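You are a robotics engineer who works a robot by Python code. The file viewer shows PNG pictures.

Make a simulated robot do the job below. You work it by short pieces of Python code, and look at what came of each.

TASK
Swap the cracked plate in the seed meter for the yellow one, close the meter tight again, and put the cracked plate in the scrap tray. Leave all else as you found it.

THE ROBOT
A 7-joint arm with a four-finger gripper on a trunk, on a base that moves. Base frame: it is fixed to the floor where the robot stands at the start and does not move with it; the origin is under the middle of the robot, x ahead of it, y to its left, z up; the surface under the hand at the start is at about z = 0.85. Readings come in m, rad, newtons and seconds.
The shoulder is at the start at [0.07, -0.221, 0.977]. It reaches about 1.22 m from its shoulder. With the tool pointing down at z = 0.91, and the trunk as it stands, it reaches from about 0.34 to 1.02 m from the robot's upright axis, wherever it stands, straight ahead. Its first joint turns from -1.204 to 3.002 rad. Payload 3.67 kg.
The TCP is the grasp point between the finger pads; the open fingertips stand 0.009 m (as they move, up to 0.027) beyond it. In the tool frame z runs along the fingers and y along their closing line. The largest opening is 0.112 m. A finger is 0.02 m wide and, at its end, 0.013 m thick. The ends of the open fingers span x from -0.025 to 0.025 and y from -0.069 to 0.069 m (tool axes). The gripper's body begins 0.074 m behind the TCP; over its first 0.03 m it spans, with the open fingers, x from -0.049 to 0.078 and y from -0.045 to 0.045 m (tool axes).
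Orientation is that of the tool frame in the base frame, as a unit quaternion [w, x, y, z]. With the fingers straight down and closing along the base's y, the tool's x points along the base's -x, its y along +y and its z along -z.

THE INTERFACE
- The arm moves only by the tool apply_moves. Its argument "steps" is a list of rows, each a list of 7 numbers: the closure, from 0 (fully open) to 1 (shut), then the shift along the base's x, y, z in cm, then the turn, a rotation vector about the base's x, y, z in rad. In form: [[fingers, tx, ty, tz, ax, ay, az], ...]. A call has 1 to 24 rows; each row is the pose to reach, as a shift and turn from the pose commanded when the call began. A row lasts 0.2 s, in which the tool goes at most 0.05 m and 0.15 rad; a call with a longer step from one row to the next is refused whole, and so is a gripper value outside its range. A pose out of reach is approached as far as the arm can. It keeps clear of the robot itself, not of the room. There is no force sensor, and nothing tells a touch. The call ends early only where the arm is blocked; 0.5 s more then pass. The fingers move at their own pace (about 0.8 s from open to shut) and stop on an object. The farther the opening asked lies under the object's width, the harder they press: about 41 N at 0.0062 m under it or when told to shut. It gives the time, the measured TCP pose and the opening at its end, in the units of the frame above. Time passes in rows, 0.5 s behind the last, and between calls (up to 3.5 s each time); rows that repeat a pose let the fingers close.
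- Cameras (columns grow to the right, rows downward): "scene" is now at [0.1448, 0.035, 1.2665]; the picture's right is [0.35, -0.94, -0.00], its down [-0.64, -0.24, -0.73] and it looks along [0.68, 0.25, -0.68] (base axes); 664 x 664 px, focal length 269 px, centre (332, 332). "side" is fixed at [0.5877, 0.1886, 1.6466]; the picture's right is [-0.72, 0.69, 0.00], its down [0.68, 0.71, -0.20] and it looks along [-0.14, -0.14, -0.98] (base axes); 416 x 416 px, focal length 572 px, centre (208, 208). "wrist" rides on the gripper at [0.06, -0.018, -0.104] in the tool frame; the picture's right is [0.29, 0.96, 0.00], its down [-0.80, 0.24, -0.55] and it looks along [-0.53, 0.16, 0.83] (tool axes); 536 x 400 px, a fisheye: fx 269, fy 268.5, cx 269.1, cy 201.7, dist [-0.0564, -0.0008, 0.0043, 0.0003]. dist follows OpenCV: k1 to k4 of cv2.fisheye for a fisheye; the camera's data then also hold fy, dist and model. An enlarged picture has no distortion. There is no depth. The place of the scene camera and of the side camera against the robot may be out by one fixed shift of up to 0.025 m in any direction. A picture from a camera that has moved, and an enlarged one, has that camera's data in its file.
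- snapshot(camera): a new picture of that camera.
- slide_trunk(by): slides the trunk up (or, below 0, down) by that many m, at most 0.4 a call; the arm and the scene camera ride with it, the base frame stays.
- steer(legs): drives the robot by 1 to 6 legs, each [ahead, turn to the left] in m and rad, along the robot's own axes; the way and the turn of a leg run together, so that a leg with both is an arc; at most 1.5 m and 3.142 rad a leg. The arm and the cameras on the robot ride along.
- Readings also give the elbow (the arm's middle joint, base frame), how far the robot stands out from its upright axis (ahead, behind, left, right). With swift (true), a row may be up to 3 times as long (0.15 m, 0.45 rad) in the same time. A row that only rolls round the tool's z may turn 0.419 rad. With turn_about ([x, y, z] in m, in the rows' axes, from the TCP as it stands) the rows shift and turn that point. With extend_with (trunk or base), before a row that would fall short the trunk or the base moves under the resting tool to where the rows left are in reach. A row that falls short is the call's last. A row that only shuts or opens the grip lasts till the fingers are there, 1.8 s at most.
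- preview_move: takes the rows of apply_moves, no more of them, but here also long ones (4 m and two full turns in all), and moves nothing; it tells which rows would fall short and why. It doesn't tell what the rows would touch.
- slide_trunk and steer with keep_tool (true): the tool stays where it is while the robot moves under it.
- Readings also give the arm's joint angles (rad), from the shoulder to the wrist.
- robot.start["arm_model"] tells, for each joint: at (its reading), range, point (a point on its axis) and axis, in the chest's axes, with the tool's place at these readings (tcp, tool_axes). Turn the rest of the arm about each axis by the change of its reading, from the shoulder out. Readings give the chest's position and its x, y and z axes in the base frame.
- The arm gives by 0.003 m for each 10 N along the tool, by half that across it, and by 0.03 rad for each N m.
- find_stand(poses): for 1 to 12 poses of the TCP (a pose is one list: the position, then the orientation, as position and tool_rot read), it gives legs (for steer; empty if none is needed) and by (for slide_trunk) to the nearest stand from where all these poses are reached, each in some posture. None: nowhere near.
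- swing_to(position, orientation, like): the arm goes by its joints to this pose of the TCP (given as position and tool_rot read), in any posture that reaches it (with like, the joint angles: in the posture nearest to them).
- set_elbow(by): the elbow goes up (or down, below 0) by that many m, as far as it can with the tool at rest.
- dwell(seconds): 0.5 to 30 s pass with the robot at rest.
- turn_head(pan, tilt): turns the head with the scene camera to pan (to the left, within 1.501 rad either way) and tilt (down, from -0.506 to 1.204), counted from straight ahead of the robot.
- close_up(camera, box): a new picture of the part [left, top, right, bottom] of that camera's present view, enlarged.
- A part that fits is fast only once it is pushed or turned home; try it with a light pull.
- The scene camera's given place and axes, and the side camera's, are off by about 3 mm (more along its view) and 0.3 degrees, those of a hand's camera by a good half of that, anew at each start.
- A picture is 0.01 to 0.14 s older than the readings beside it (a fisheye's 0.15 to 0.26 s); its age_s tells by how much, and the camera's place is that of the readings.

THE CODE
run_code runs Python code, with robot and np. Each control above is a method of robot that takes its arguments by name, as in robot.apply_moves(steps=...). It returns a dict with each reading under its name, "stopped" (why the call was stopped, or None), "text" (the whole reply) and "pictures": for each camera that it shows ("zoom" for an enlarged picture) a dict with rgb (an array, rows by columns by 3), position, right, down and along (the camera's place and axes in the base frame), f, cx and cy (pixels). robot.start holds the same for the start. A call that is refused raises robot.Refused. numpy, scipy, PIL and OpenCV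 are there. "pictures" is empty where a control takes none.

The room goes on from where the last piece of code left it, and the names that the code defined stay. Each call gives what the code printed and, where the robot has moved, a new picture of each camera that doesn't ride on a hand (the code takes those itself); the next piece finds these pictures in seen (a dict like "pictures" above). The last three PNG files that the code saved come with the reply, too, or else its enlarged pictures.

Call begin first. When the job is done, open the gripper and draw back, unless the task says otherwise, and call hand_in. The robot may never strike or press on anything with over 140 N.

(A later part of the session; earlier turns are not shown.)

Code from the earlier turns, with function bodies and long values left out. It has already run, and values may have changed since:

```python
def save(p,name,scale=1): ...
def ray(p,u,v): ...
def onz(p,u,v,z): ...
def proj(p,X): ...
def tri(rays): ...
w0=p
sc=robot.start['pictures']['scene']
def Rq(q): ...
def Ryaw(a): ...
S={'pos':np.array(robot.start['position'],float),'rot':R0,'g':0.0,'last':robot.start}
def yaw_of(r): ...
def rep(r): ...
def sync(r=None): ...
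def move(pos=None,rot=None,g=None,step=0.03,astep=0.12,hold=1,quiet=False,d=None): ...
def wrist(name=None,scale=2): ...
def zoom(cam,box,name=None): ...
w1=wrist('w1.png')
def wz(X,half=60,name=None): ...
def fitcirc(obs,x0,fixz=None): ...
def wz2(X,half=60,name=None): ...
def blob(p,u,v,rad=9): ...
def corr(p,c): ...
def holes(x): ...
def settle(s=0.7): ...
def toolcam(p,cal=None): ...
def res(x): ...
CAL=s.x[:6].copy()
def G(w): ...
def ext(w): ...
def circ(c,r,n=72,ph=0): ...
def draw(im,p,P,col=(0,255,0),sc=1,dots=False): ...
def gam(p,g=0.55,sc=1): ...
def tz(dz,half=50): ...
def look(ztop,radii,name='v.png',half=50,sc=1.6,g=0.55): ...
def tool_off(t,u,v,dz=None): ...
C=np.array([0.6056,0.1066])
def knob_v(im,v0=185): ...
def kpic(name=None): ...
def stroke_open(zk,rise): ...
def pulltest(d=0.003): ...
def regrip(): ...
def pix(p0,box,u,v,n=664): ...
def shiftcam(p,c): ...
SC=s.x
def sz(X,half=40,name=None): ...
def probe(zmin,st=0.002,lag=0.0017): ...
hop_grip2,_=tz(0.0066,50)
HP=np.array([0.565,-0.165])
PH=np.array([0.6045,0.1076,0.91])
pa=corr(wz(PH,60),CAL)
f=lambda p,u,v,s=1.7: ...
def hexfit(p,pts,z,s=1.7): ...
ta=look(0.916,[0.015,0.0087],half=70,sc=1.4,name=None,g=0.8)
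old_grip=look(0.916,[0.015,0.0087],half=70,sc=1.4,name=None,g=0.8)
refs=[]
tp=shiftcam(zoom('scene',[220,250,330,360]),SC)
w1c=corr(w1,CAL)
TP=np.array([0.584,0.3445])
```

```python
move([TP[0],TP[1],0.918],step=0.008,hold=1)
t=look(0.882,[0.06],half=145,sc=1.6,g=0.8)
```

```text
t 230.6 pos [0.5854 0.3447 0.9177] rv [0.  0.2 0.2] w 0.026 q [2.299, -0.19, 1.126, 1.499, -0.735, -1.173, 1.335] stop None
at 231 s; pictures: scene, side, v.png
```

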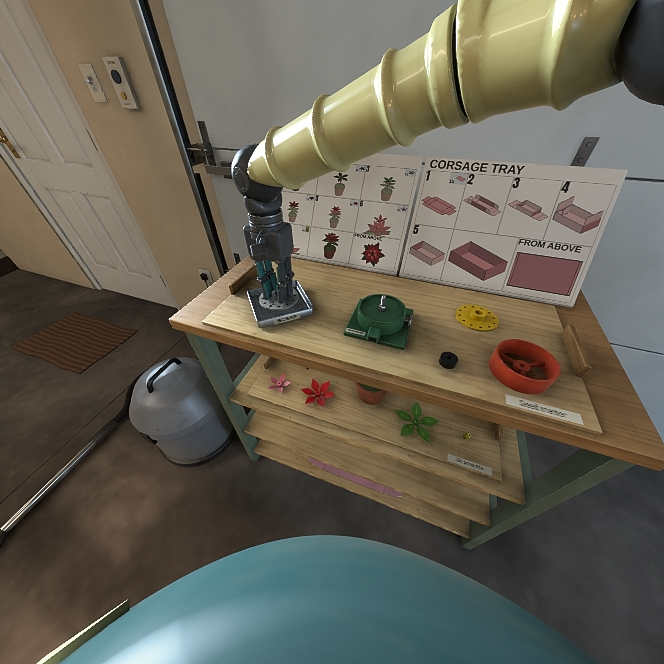

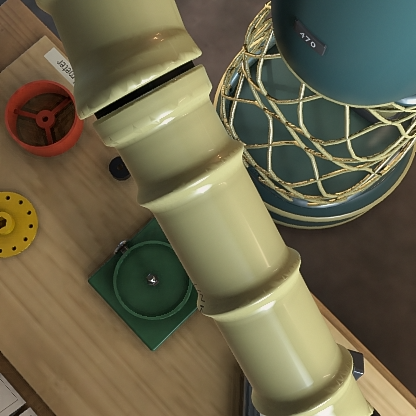

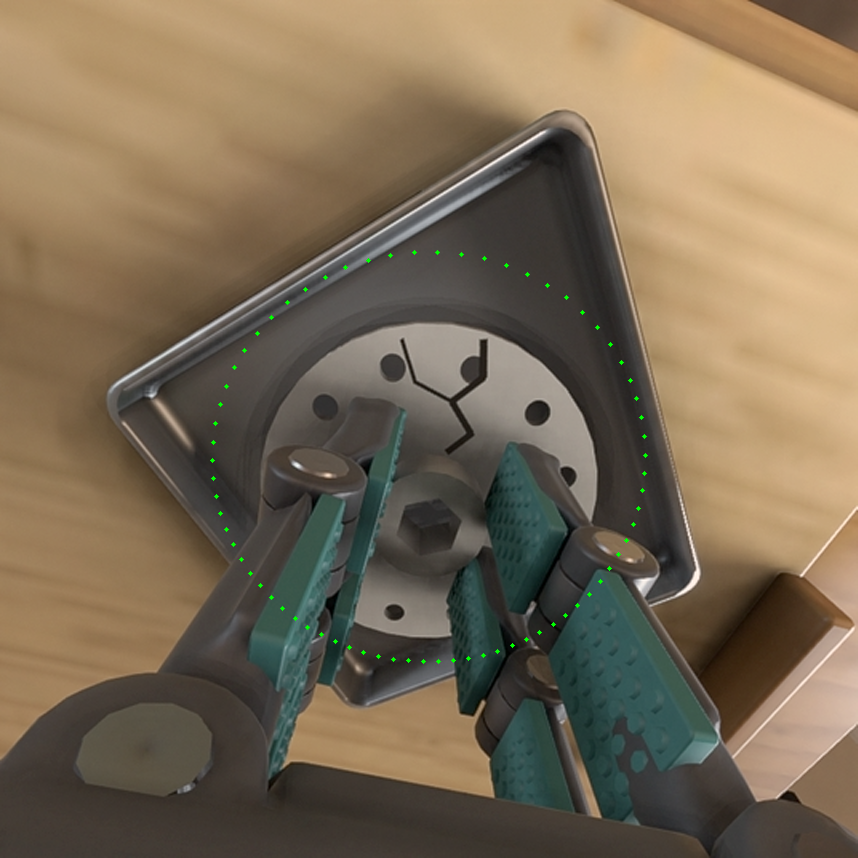

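```python
move([TP[0],TP[1],0.901],step=0.006,hold=1)
hit=probe(0.888,lag=0.003)
assert hit
move([TP[0],TP[1],S['last']['position'][2]-0.0005],quiet=True)
move(g=G(0.046),hold=4)
move([TP[0],TP[1],0.94],step=0.012,quiet=True)
move([TP[0],TP[1],1.01],quiet=True)
p=sz([TP[0],TP[1],0.88],50,'s.png')
move([C[0]+0.05,C[1]+0.015,1.01],hold=2)
sa=corr(wz(PH,45),CAL); save(gam(sa,0.7,1.7),'a.png')
Y=np.array([0.703,-0.094,0.87])
move([Y[0]-0.005,Y[1],1.0],quiet=True)
move([Y[0]-0.005,Y[1],0.95],step=0.015,hold=2)
ya=corr(wz(Y,75),CAL); save(gam(ya,0.9,1.7),'b.png')
```

```text
t 231.7 pos [0.5848 0.3457 0.9005] rv [0.1 0.1 0.2] w 0.026 q [2.283, -0.197, 1.115, 1.508, -0.749, -1.152, 1.344] stop None
cmd 0.899 read [0.5843, 0.3451, 0.8994] lag 0.0004 [0.1 0.1 0.2]
cmd 0.897 read [0.584, 0.3458, 0.8986] lag 0.0016 [0.1 0.1 0.2]
cmd 0.895 read [0.584, 0.3461, 0.8986] lag 0.0036 [0.1 0.1 0.2]
t 235.2 pos [0.5842 0.3461 0.8984] rv [0.1 0.1 0.2] w 0.0455 q [2.281, -0.197, 1.112, 1.51, -0.749, -1.147, 1.344] stop None
t 240.1 pos [0.6562 0.1218 1.0101] rv [0.1 0.1 0.2] w 0.0455 q [2.377, 0.204, 1.073, 1.674, -0.78, -1.293, 1.141] stop None
t 243.6 pos [ 0.7001 -0.0941  0.9517] rv [0.1 0.1 0.2] w 0.0455 q [2.363, 0.531, 0.915, 1.82, -0.942, -1.276, 0.96] stop None
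at 244 s; pictures: scene, side, s.png, a.png, b.png
```

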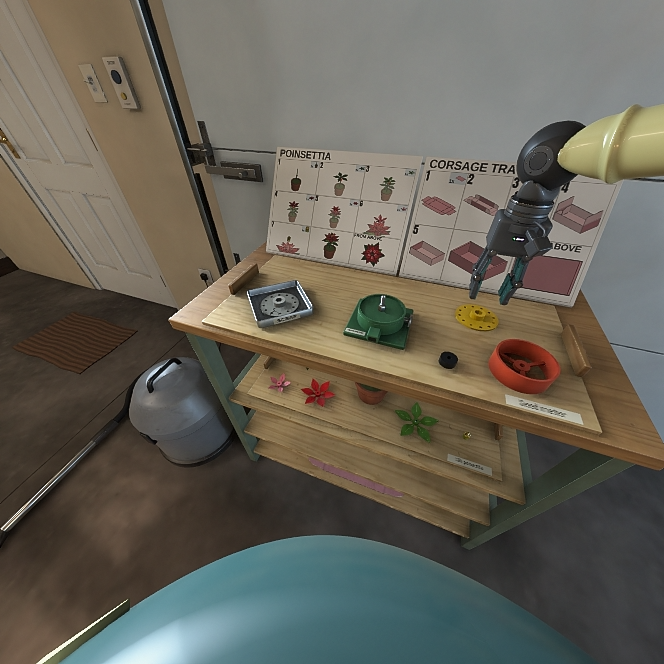

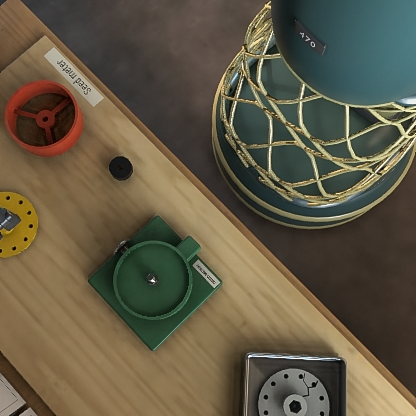

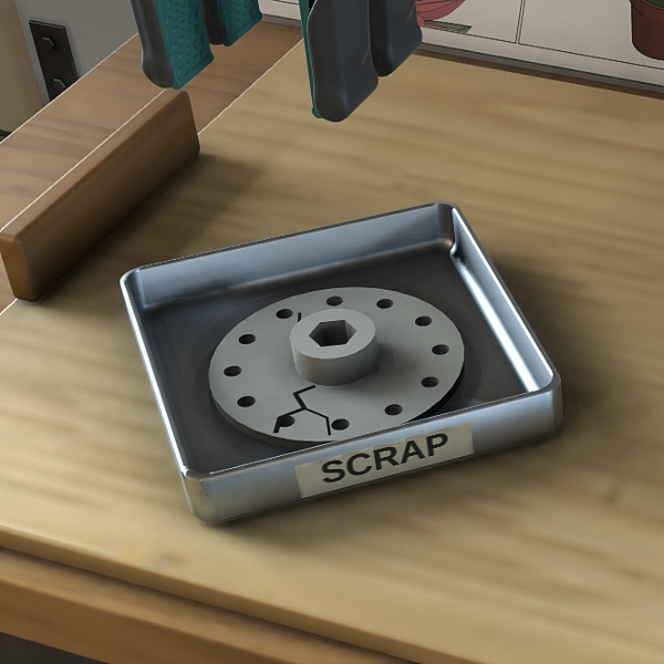

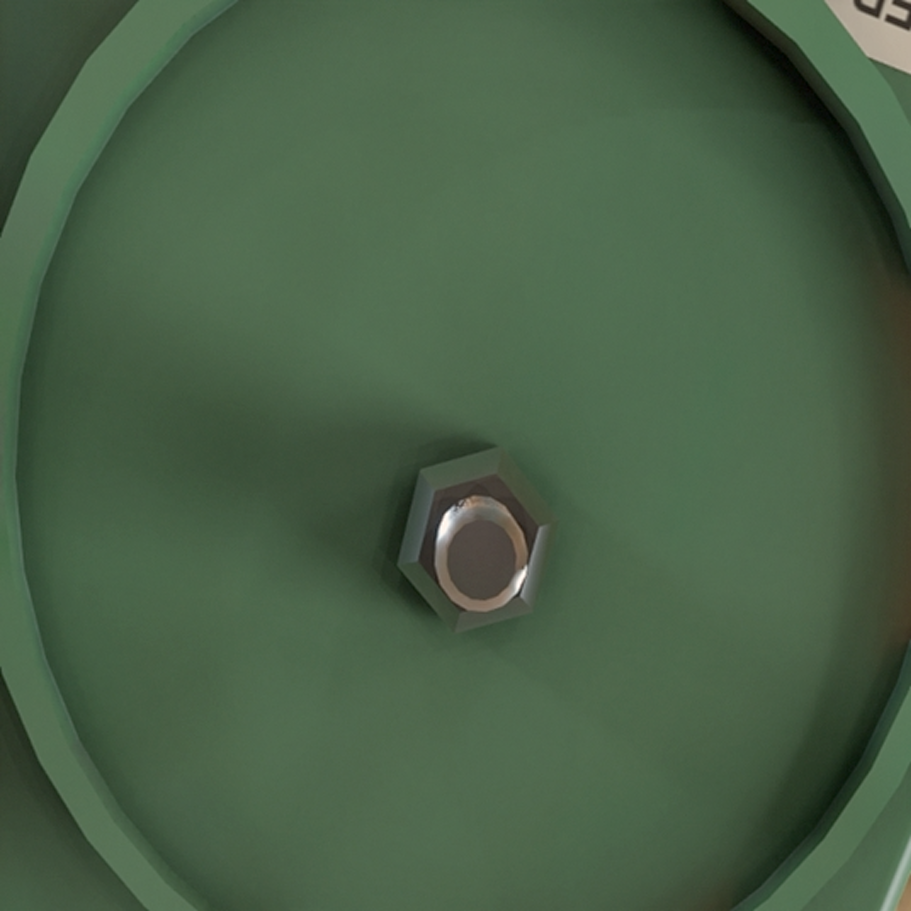

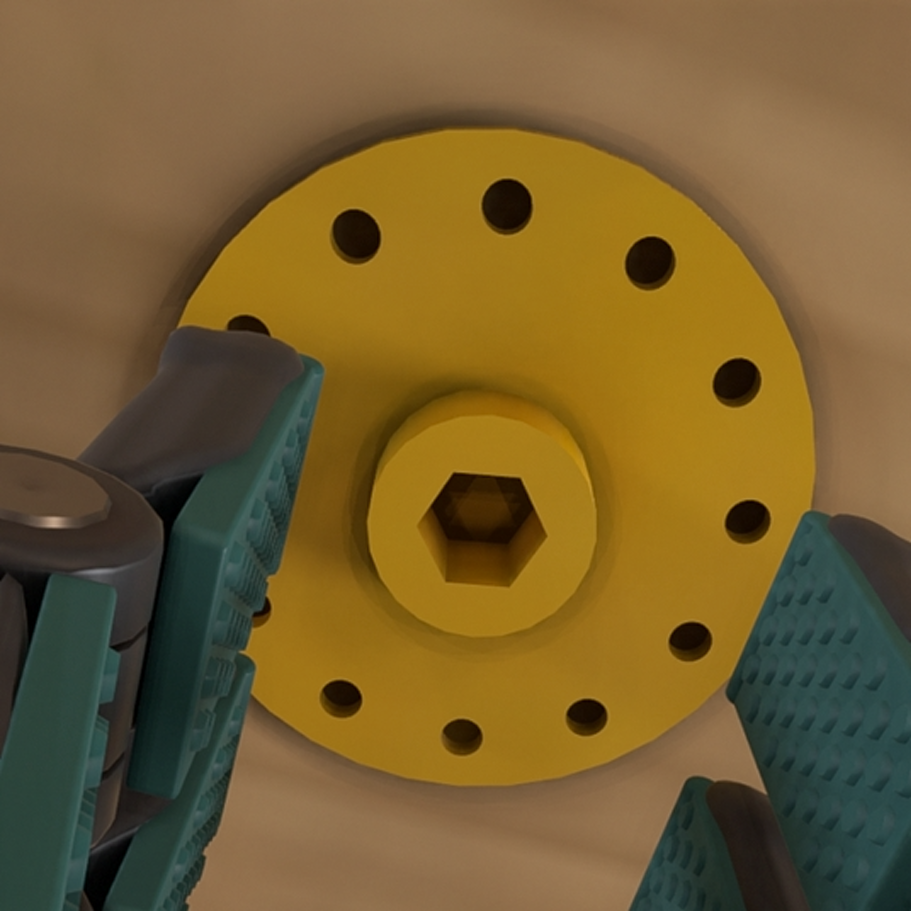

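```python
for z in (0.874,0.877): print(hexfit(ya,[(454,472),(520,477),(547,535),(511,587),(446,582),(417,526)],z))
print(hexfit(sa,[(498,447),(553,520),(533,612),(456,631),(398,563),(420,470)],0.91))
print(hexfit(pa,[(479,471),(527,530),(509,609),(441,627),(392,569),(411,490)],0.916))
# posters' foot
w0c=corr(w0,CAL); print('poster foot',onz(w0c,450/2,402/2,0.85),'top',tri([ray(shiftcam(sc,SC),628,170),ray(w0c,103/2,655/2)]))
```

```text
(array([ 0.70256538, -0.09281522,  0.874     ]), array([-138. ,  162.8,  102.9,   42.9,  -17.6,  -77.4]), np.float64(-17.38581721451659), array([0.0087, 0.0087, 0.0086, 0.0088, 0.0087, 0.0087]))
(array([ 0.70152263, -0.09313922,  0.877     ]), array([-138. ,  162.8,  102.9,   42.9,  -17.6,  -77.4]), np.float64(-17.385817214516607), array([0.0085, 0.0085, 0.0084, 0.0086, 0.0086, 0.0085]))
(array([0.60518355, 0.10820443, 0.91      ]), array([-177.6,  120.6,   60.2,    2.4,  -59.9, -120.5]), np.float64(0.8616630954010421), array([0.008 , 0.0076, 0.0082, 0.0079, 0.0078, 0.008 ]))
(array([0.60536948, 0.1072612 , 0.916     ]), array([-178.4,  121.7,   61.4,    1.2,  -59.8, -119.8]), np.float64(1.051801366165686), array([0.0085, 0.0085, 0.0089, 0.0087, 0.0086, 0.0086]))
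poster foot [ 0.83081466 -0.06718066  0.85      ] top (array([ 0.97338011, -0.30915153,  1.11441133]), [0.0036175130021111677, 0.0036175130021111196])
at 244 s; pictures: none, as the robot has not moved
```

```python
Y=np.array([0.7023,-0.0929,0.875])
move([Y[0],Y[1],0.93],rot=Ryaw(-18.4),g=G(0.042),step=0.01,hold=1)
move([Y[0],Y[1],0.905],step=0.008,hold=2)
t=look(0.875,[0.015,0.0087],half=70,sc=1.7,g=0.8)
```

```text
t 244.6 pos [ 0.7037 -0.0919  0.9314] rv [  0.2   0.3 -18.4] w 0.0416 q [2.375, 0.499, 0.852, 1.824, -0.92, -1.215, 1.265] stop None
t 246.0 pos [ 0.7027 -0.0927  0.9068] rv [  0.2   0.3 -18.3] w 0.0416 q [2.354, 0.496, 0.836, 1.841, -0.944, -1.178, 1.278] stop None
at 246 s; pictures: scene, side, v.png
```

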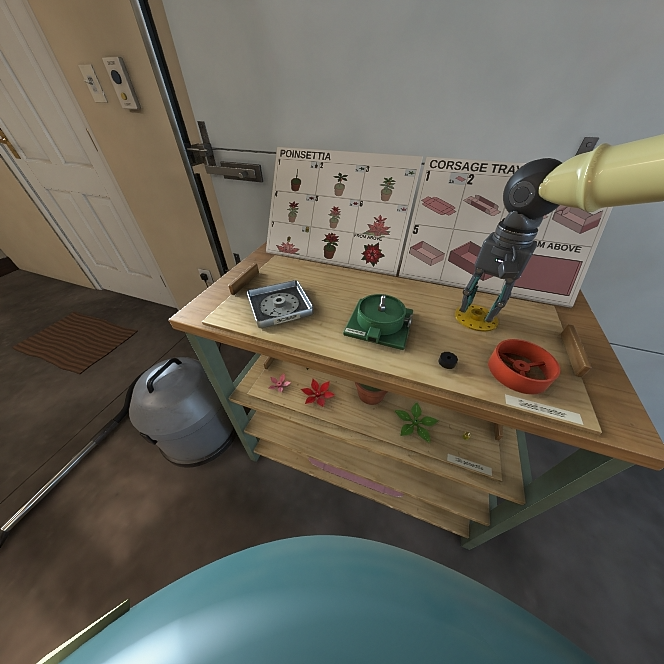

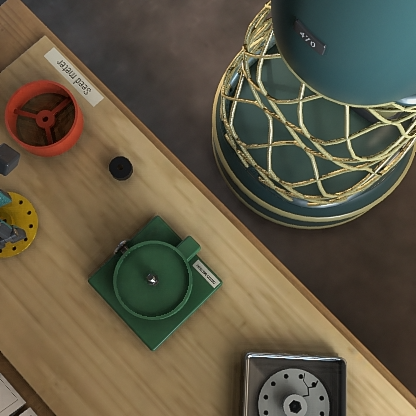

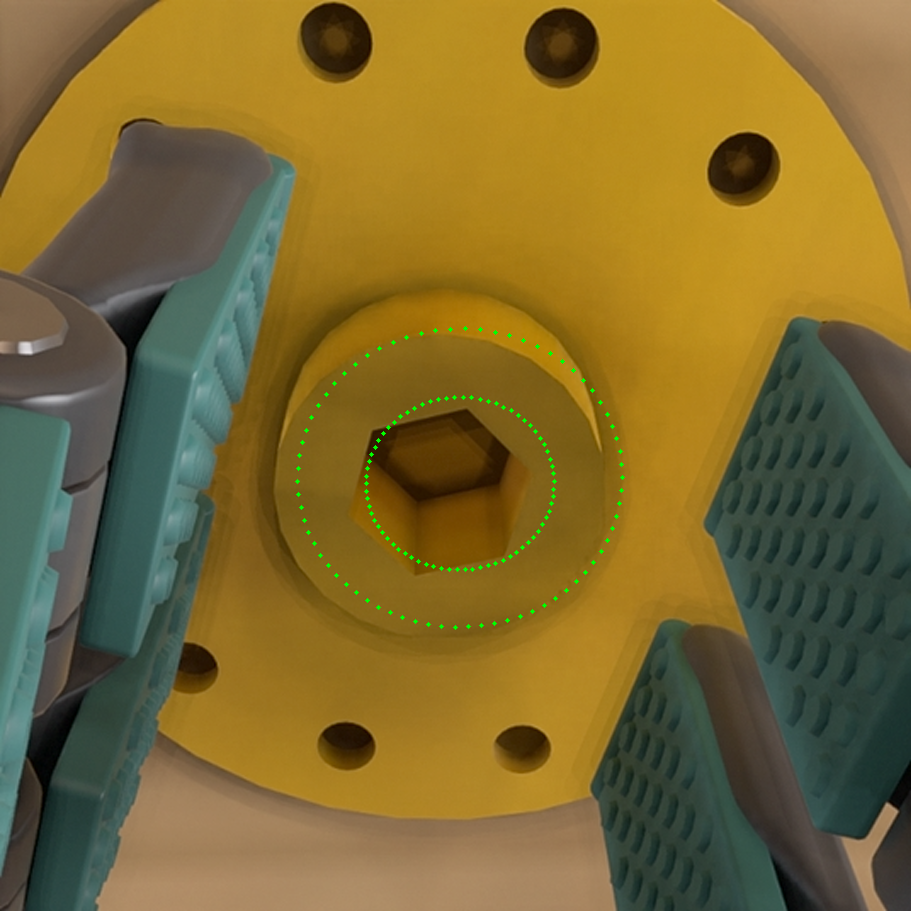

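```python
h=hexfit(t,[(467,409),(530,472),(505,557),(415,575),(350,514),(372,430)],t['dz']); print(h,t['dz'])
d=S['rot'].apply([h[0][0],h[0][1],0]); print(d)
move([Y[0]+d[0],Y[1]+d[1],0.8925],step=0.005,hold=2)
t=look(0.875,[0.015,0.0087],half=70,sc=1.4,g=0.8,name=None)
save(np.hstack([old_grip['im'],t['im']]),'v.png')
```

```text
(array([-0.00133715, -0.00151508,  0.0318    ]), array([  -0.3,   58.2,  119.8,  179.2, -120.2,  -60.6]), np.float64(-0.6465921606517824), array([0.0087, 0.0086, 0.009 , 0.0088, 0.0087, 0.0088])) 0.03180000000000005
[ 0.00079056 -0.0018597   0.        ]
t 247.2 pos [ 0.704  -0.0952  0.8928] rv [  0.2   0.3 -18.3] w 0.0416 q [2.339, 0.499, 0.831, 1.848, -0.962, -1.162, 1.285] stop None
at 247 s; pictures: scene, side, v.png
```

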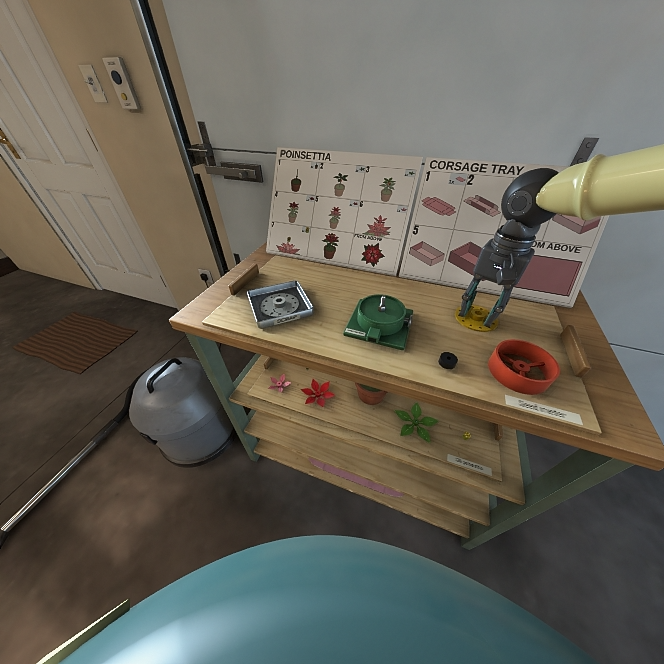

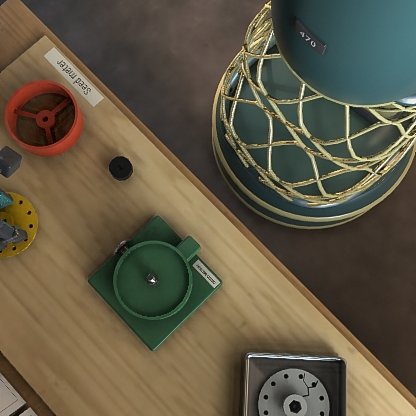

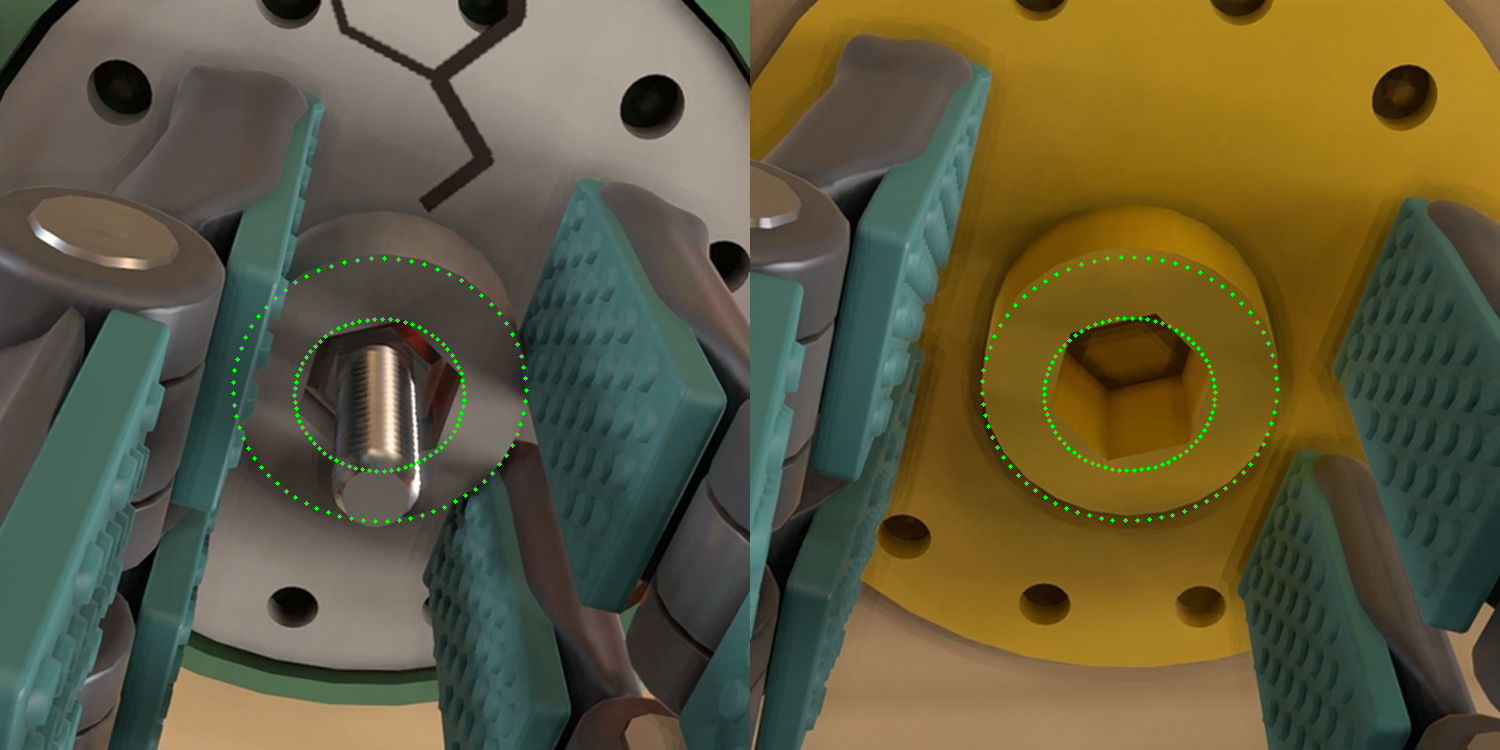

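```python
move(g=G(0.022),hold=5)
move(d=[0,0,0.02],step=0.006,quiet=True)
move([Y[0]-0.01,Y[1],1.0],step=0.025,quiet=True)
move([C[0]-0.0005,C[1]+0.0005,1.0],rot=Ryaw(0),hold=1)
move([C[0]-0.0005,C[1]+0.0005,0.978],step=0.008,hold=2)
ty,_=tz(0.0185,70)
save(np.hstack([gam(refs[3][1],0.8,1.4),gam(ty,0.8,1.4)]),'v.png')
p=sz([C[0],C[1],0.925],45); save(np.hstack([refs[3][2]['rgb'],p['rgb']]),'s.png')
```

```text
t 248.8 pos [ 0.7039 -0.0949  0.8925] rv [ -0.3   0.1 -18.3] w 0.0257 q [2.34, 0.494, 0.829, 1.848, -0.965, -1.164, 1.288] stop None
t 254.0 pos [0.6043 0.1074 1.0019] rv [0.2 0.2 0. ] w 0.0257 q [2.41, 0.257, 1.094, 1.813, -0.791, -1.257, 1.223] stop None
t 255.2 pos [0.6057 0.1081 0.979 ] rv [0.2 0.2 0. ] w 0.0257 q [2.4, 0.246, 1.072, 1.833, -0.805, -1.216, 1.232] stop None
at 255 s; pictures: scene, side, v.png, s.png
```

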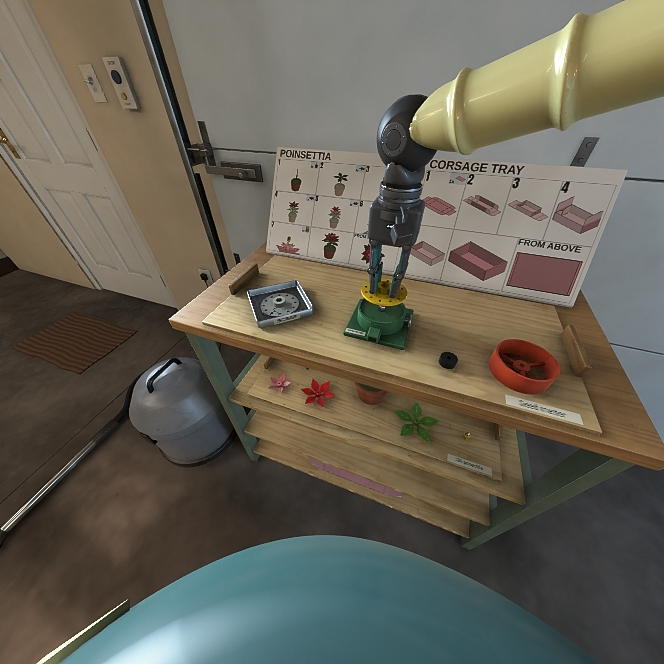

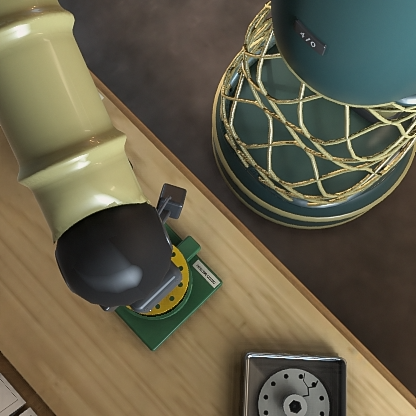

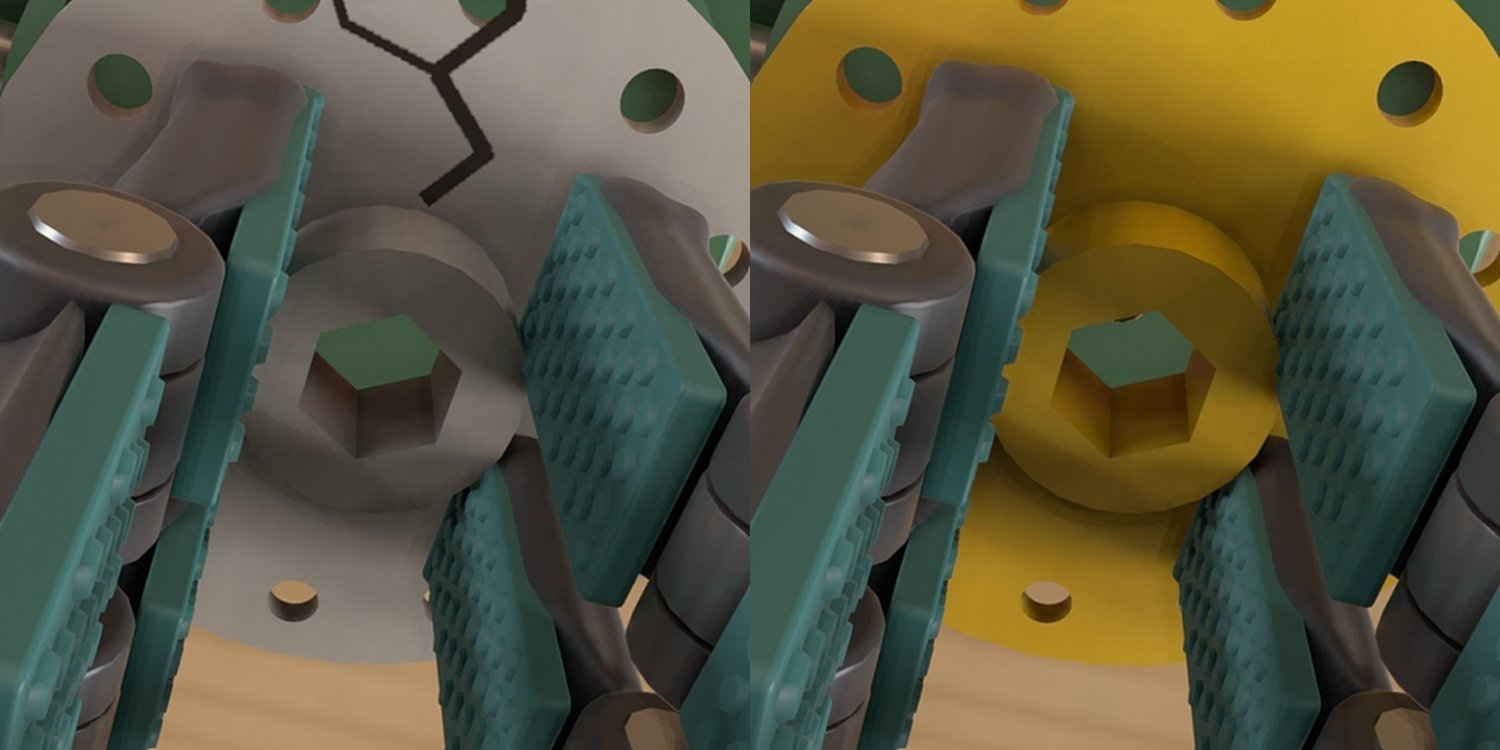

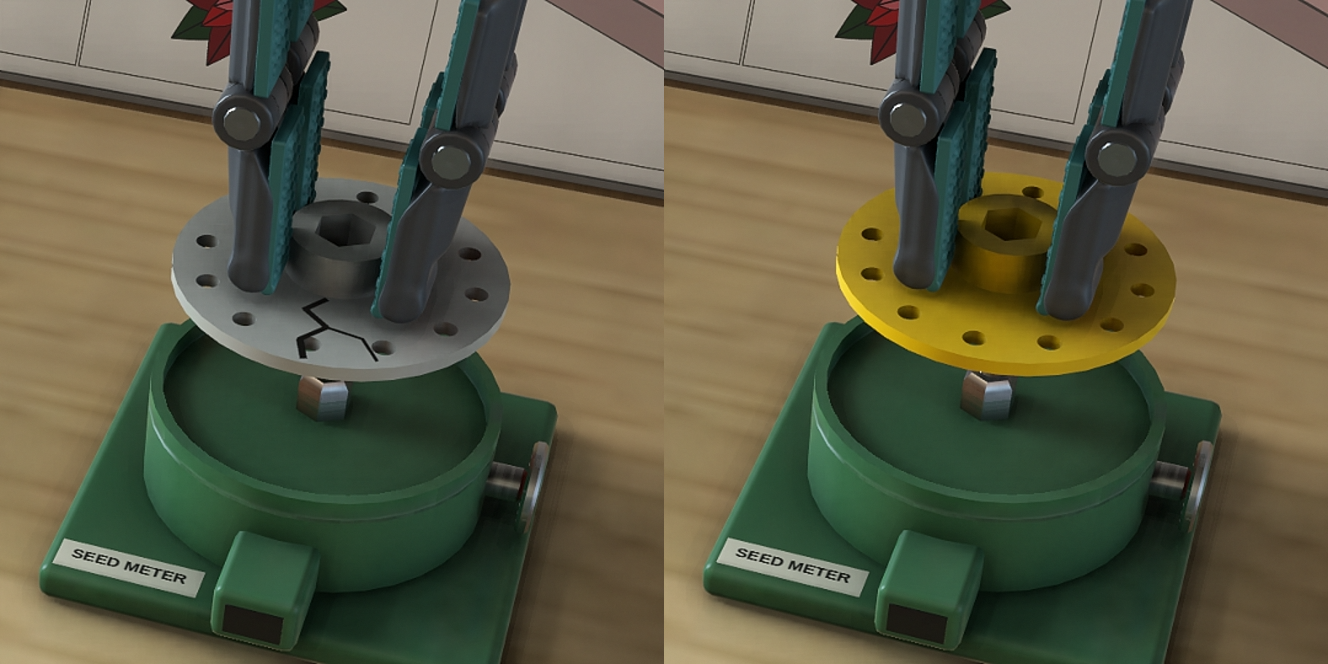

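```python
move([C[0]-0.0003,C[1]+0.0002,0.968],step=0.004,hold=1)
t1,_=tz(0.0185,45)
move([C[0]-0.0003,C[1]+0.0002,0.956],step=0.004,hold=1)
t2,_=tz(0.0185,45)
ims=[]
for tt,z in ((t1,0.968),(t2,S['last']['position'][2])):
    im=gam(tt,0.7,1.4); draw(im,tt,circ([0.0005,0.0002,z-0.9365],0.003,24),sc=1.4,dots=True); ims.append(im)
save(np.hstack(ims),'v.png')
```

```text
t 256.1 pos [0.6062 0.1062 0.9681] rv [0.2 0.3 0. ] w 0.0257 q [2.388, 0.246, 1.068, 1.841, -0.819, -1.204, 1.241] stop None
t 257.4 pos [0.6062 0.1073 0.9563] rv [0.2 0.2 0. ] w 0.0257 q [2.382, 0.241, 1.056, 1.852, -0.827, -1.183, 1.246] stop None
at 257 s; pictures: scene, side, v.png
```

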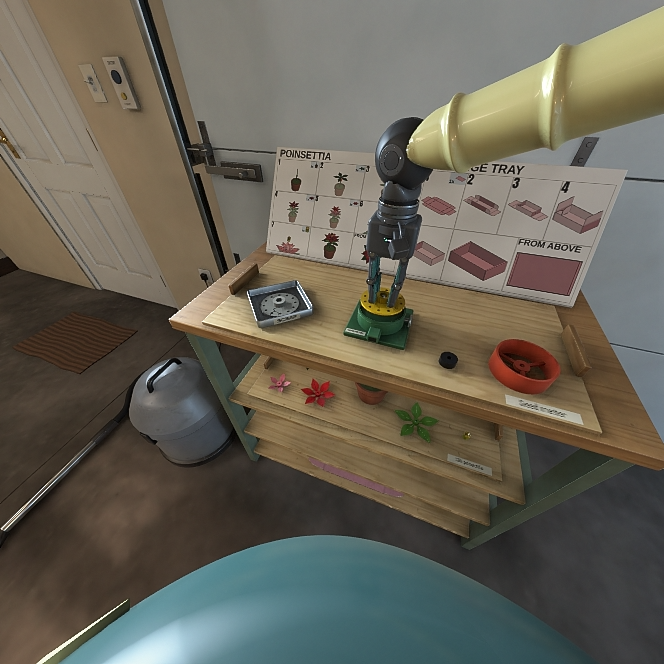

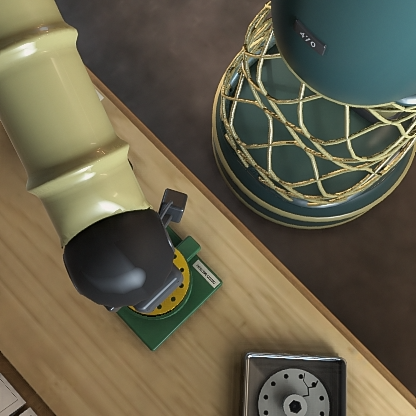

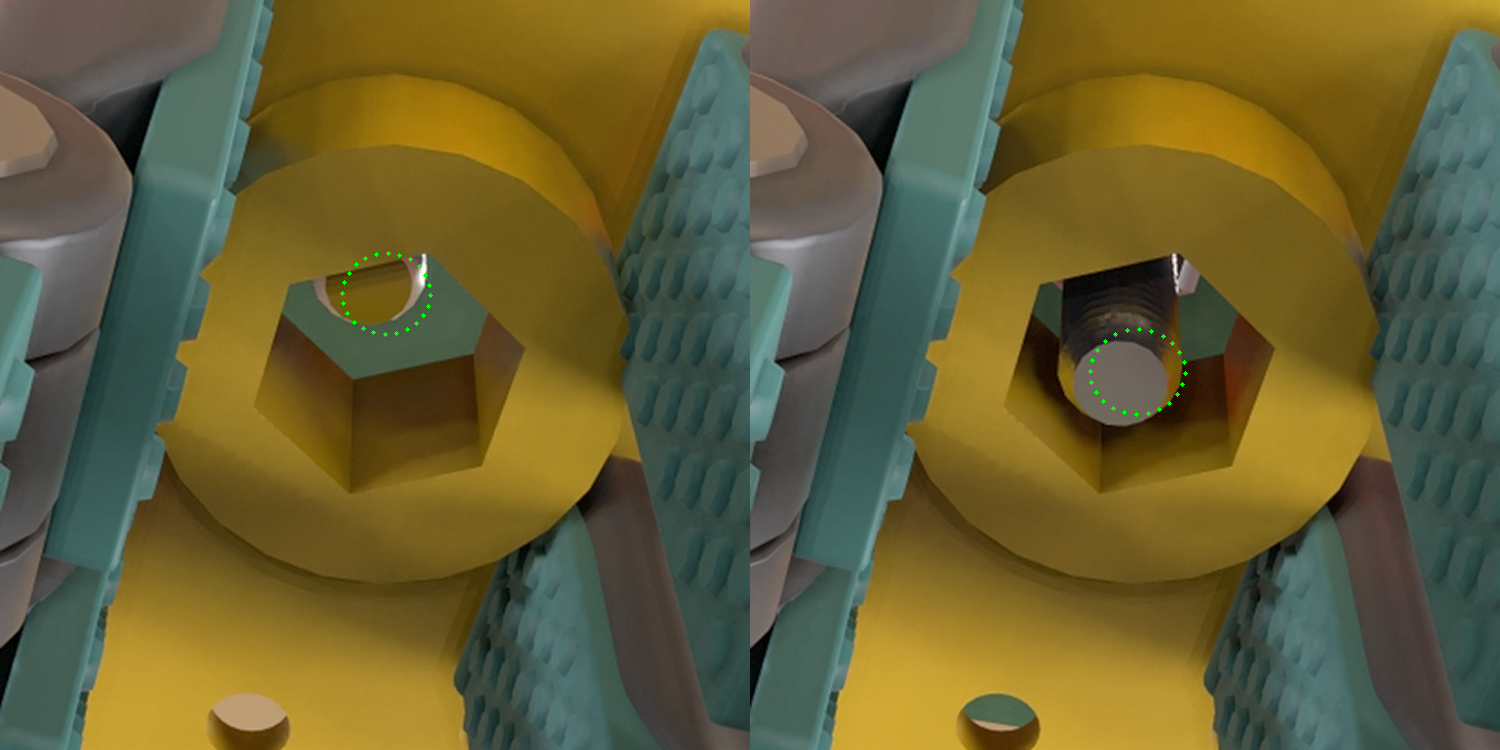

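```python
move([C[0]-0.0003,C[1]-0.0007,0.950],step=0.003,hold=1)
hit=probe(0.929,lag=0.003)
t2,_=tz(0.0185,70)
save(np.hstack([old_grip['im'],gam(t2,0.8,1.4)]),'v.png')
p=sz([C[0],C[1],0.91],45,'s.png')
```

```text
t 258.4 pos [0.6074 0.1048 0.9508] rv [ 0.2  0.2 -0.1] w 0.0257 q [2.374, 0.244, 1.054, 1.855, -0.838, -1.178, 1.25] stop None
cmd 0.948 read [0.6059, 0.1069, 0.9496] lag 0.0016 [0.2 0.2 0. ]
cmd 0.946 read [0.6064, 0.1069, 0.9463] lag 0.0003 [0.1 0.3 0. ]
cmd 0.944 read [0.6055, 0.1061, 0.9449] lag 0.0009 [0.2 0.2 0. ]
cmd 0.942 read [0.6066, 0.1071, 0.9438] lag 0.0018 [0.2 0.2 0. ]
cmd 0.94 read [0.607, 0.1068, 0.9424] lag 0.0024 [0.2 0.1 0. ]
cmd 0.938 read [0.6068, 0.1065, 0.9394] lag 0.0014 [ 0.3  0.  -0.1]
cmd 0.936 read [0.607, 0.1074, 0.9366] lag 0.0006 [ 0.3  0.1 -0.1]
cmd 0.934 read [0.6069, 0.1069, 0.9346] lag 0.0006 [ 0.3  0.  -0.1]
cmd 0.932 read [0.6064, 0.1069, 0.9332] lag 0.0012 [ 0.2  0.  -0.1]
cmd 0.93 read [0.6063, 0.107, 0.9329] lag 0.0029 [ 0.1 -0.2  0. ]
cmd 0.929 read [0.6063, 0.1071, 0.9329] lag 0.0039 [ 0.  -0.2  0. ]
at 264 s; pictures: scene, side, v.png, s.png
```

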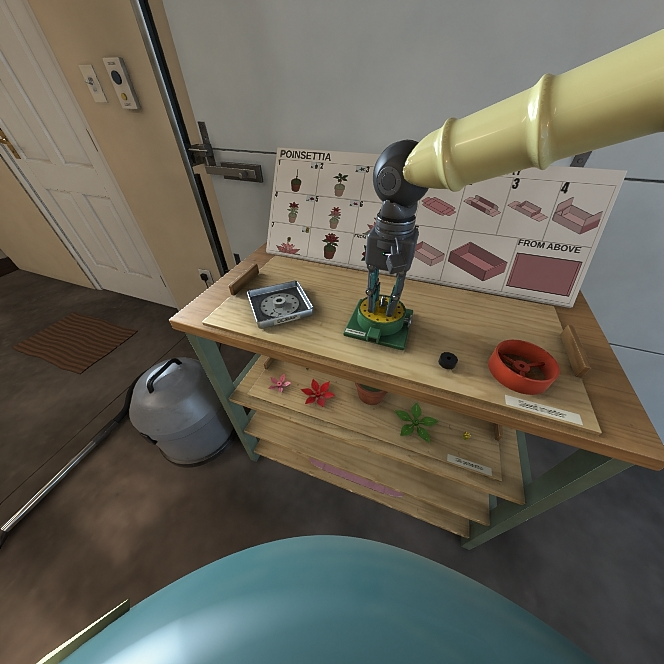

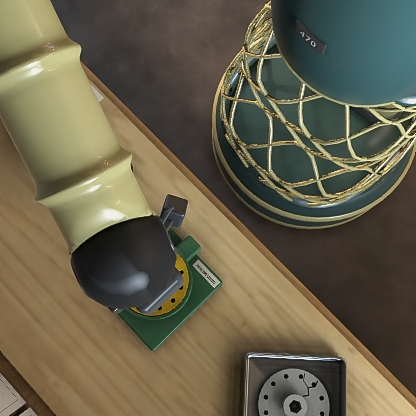

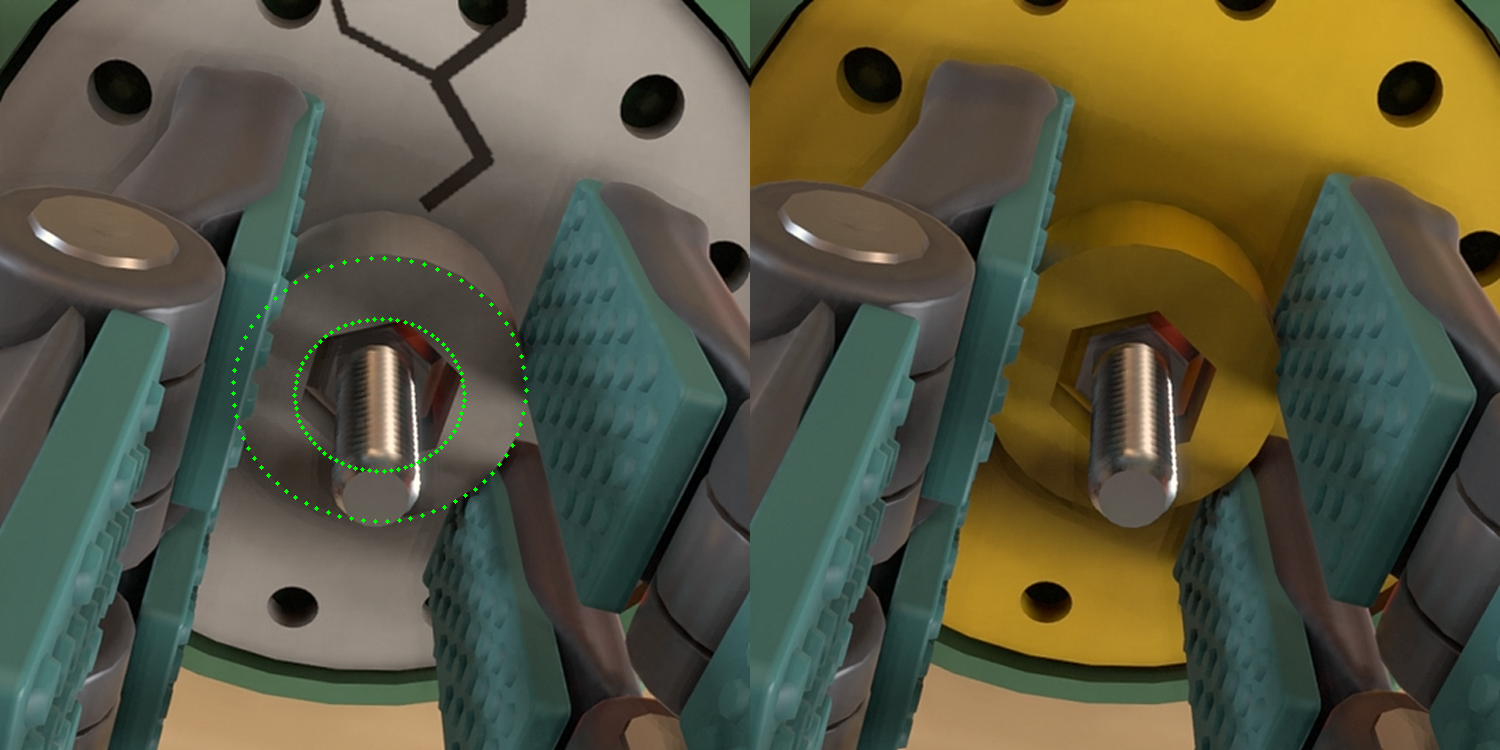

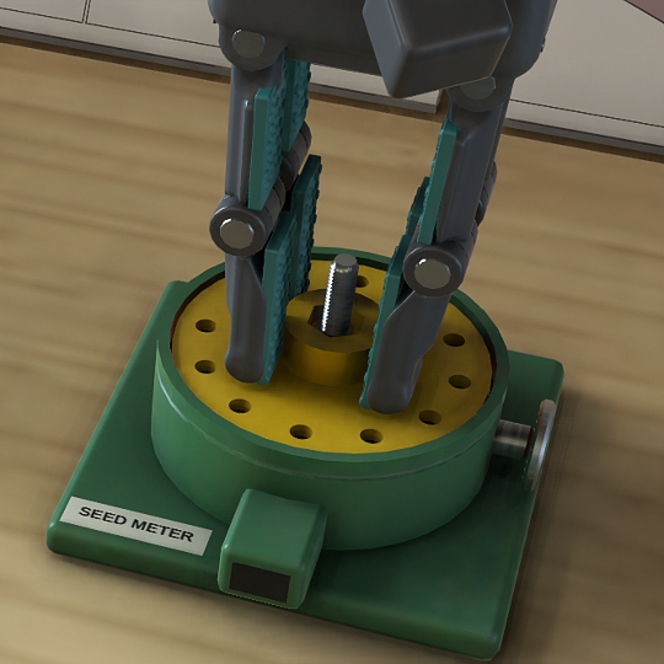

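```python
move([C[0],C[1],0.9325],quiet=True)
move(g=G(0.044),hold=4)
move([C[0],C[1],0.975],step=0.01,quiet=True)
move([C[0],C[1],1.0],quiet=True)
p=sz([C[0],C[1],0.91],45,'s.png')
move([HP[0],HP[1],1.0],g=0,quiet=True)
move([HP[0],HP[1],0.918],step=0.015,hold=2)
t=look(0.941-0.046,[0.0506,0.047],half=130,sc=1.8,g=0.8)
```

```text
t 265.9 pos [0.6055 0.1073 0.9334] rv [ 0.2 -0.2  0. ] w 0.0434 q [2.361, 0.234, 1.038, 1.873, -0.859, -1.147, 1.265] stop None
t 272.5 pos [ 0.565  -0.1654  0.9191] rv [ 0.1 -0.3  0.1] w 0.1116 q [2.482, 0.77, 0.866, 2.19, -1.051, -1.251, 1.108] stop None
at 273 s; pictures: scene, side, s.png, v.png
```

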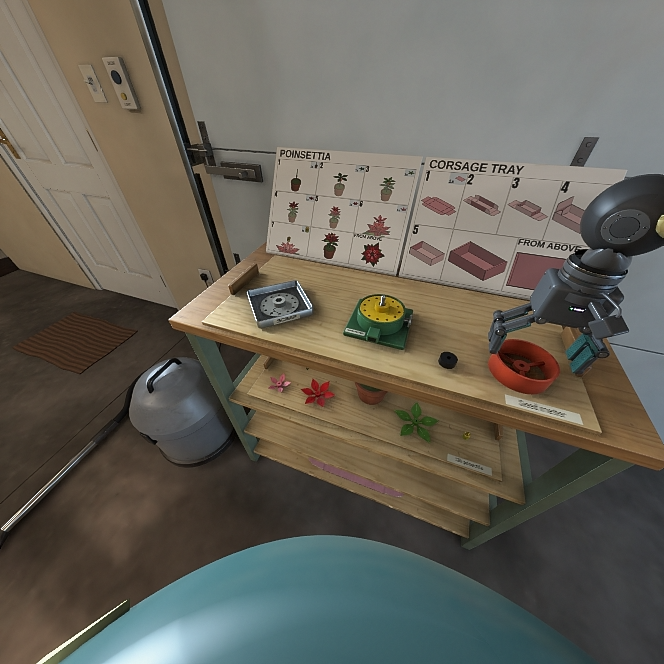

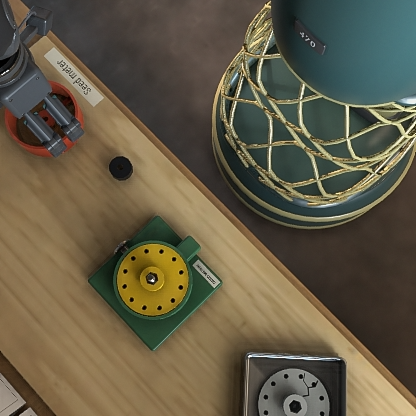

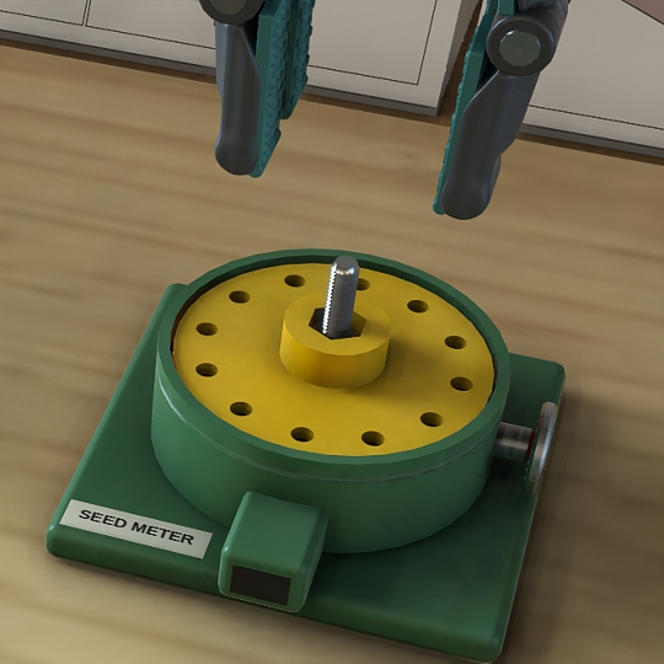

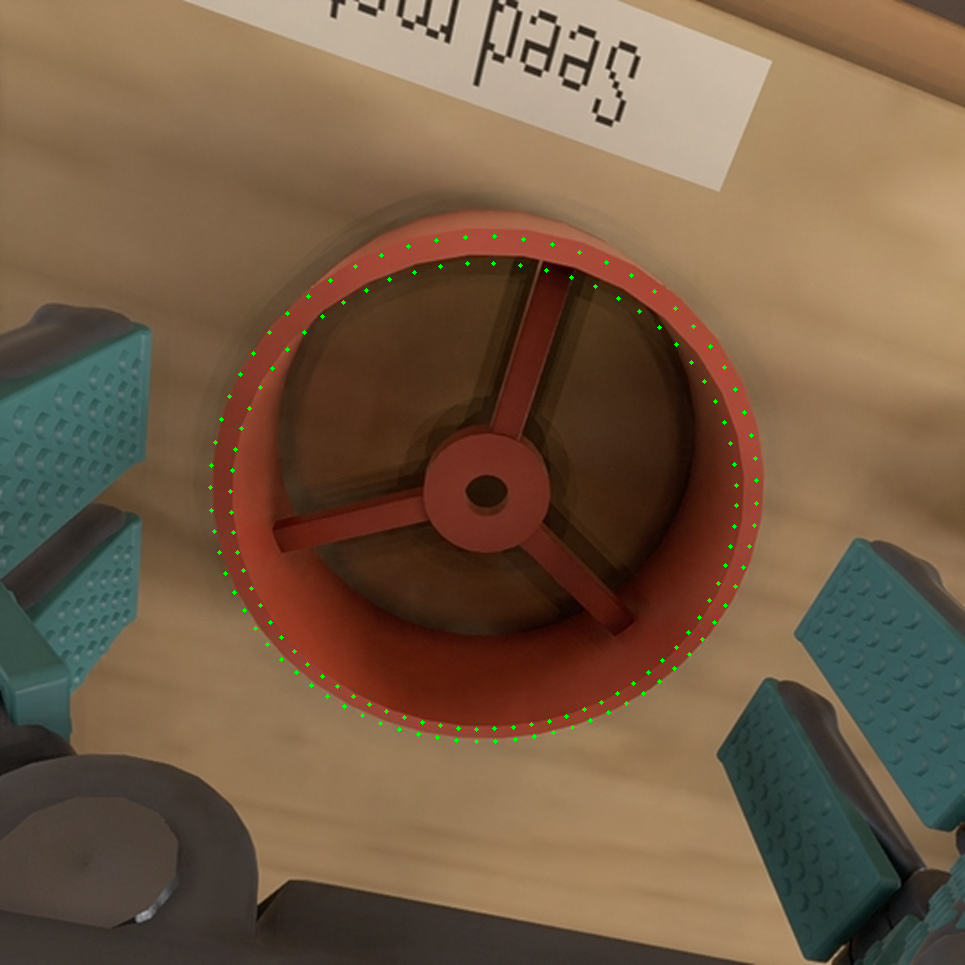

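```python
move([HP[0]-0.0008,HP[1]+0.0005,0.8845],step=0.008,hold=2)
move(g=G(0.095),hold=5)
move(d=[0,0,0.02],step=0.006,quiet=True)
move([HP[0],HP[1],1.0],step=0.025,quiet=True)
move([C[0]-0.0003,C[1],1.0],quiet=True)
move([C[0]-0.0003,C[1],0.962],step=0.01,hold=2)
th,_=tz(0.0066,50)
z=S['last']['position'][2]
im=gam(th,0.6,1.4); draw(im,th,circ([0,0,z-0.9365],0.003,24),sc=1.4,dots=True); draw(im,th,circ([0,0,0.0076],0.0045,24),sc=1.4,dots=True)
save(np.hstack([gam(hop_grip2,0.6,1.4),im]),'v.png')
p=sz([C[0],C[1],0.925],50,'s.png')
```

```text
t 274.0 pos [ 0.5635 -0.1647  0.8855] rv [ 0.1 -0.3  0.1] w 0.1116 q [2.454, 0.757, 0.829, 2.215, -1.098, -1.194, 1.131] stop None
t 275.6 pos [ 0.566  -0.1648  0.8853] rv [ 0.2 -0.2  0.1] w 0.0981 q [2.442, 0.763, 0.841, 2.213, -1.105, -1.201, 1.134] stop None
t 281.9 pos [0.6054 0.108  0.9616] rv [ 0.1 -0.1  0. ] w 0.0981 q [2.384, 0.243, 1.063, 1.85, -0.831, -1.192, 1.25] stop None
at 282 s; pictures: scene, side, v.png, s.png
```

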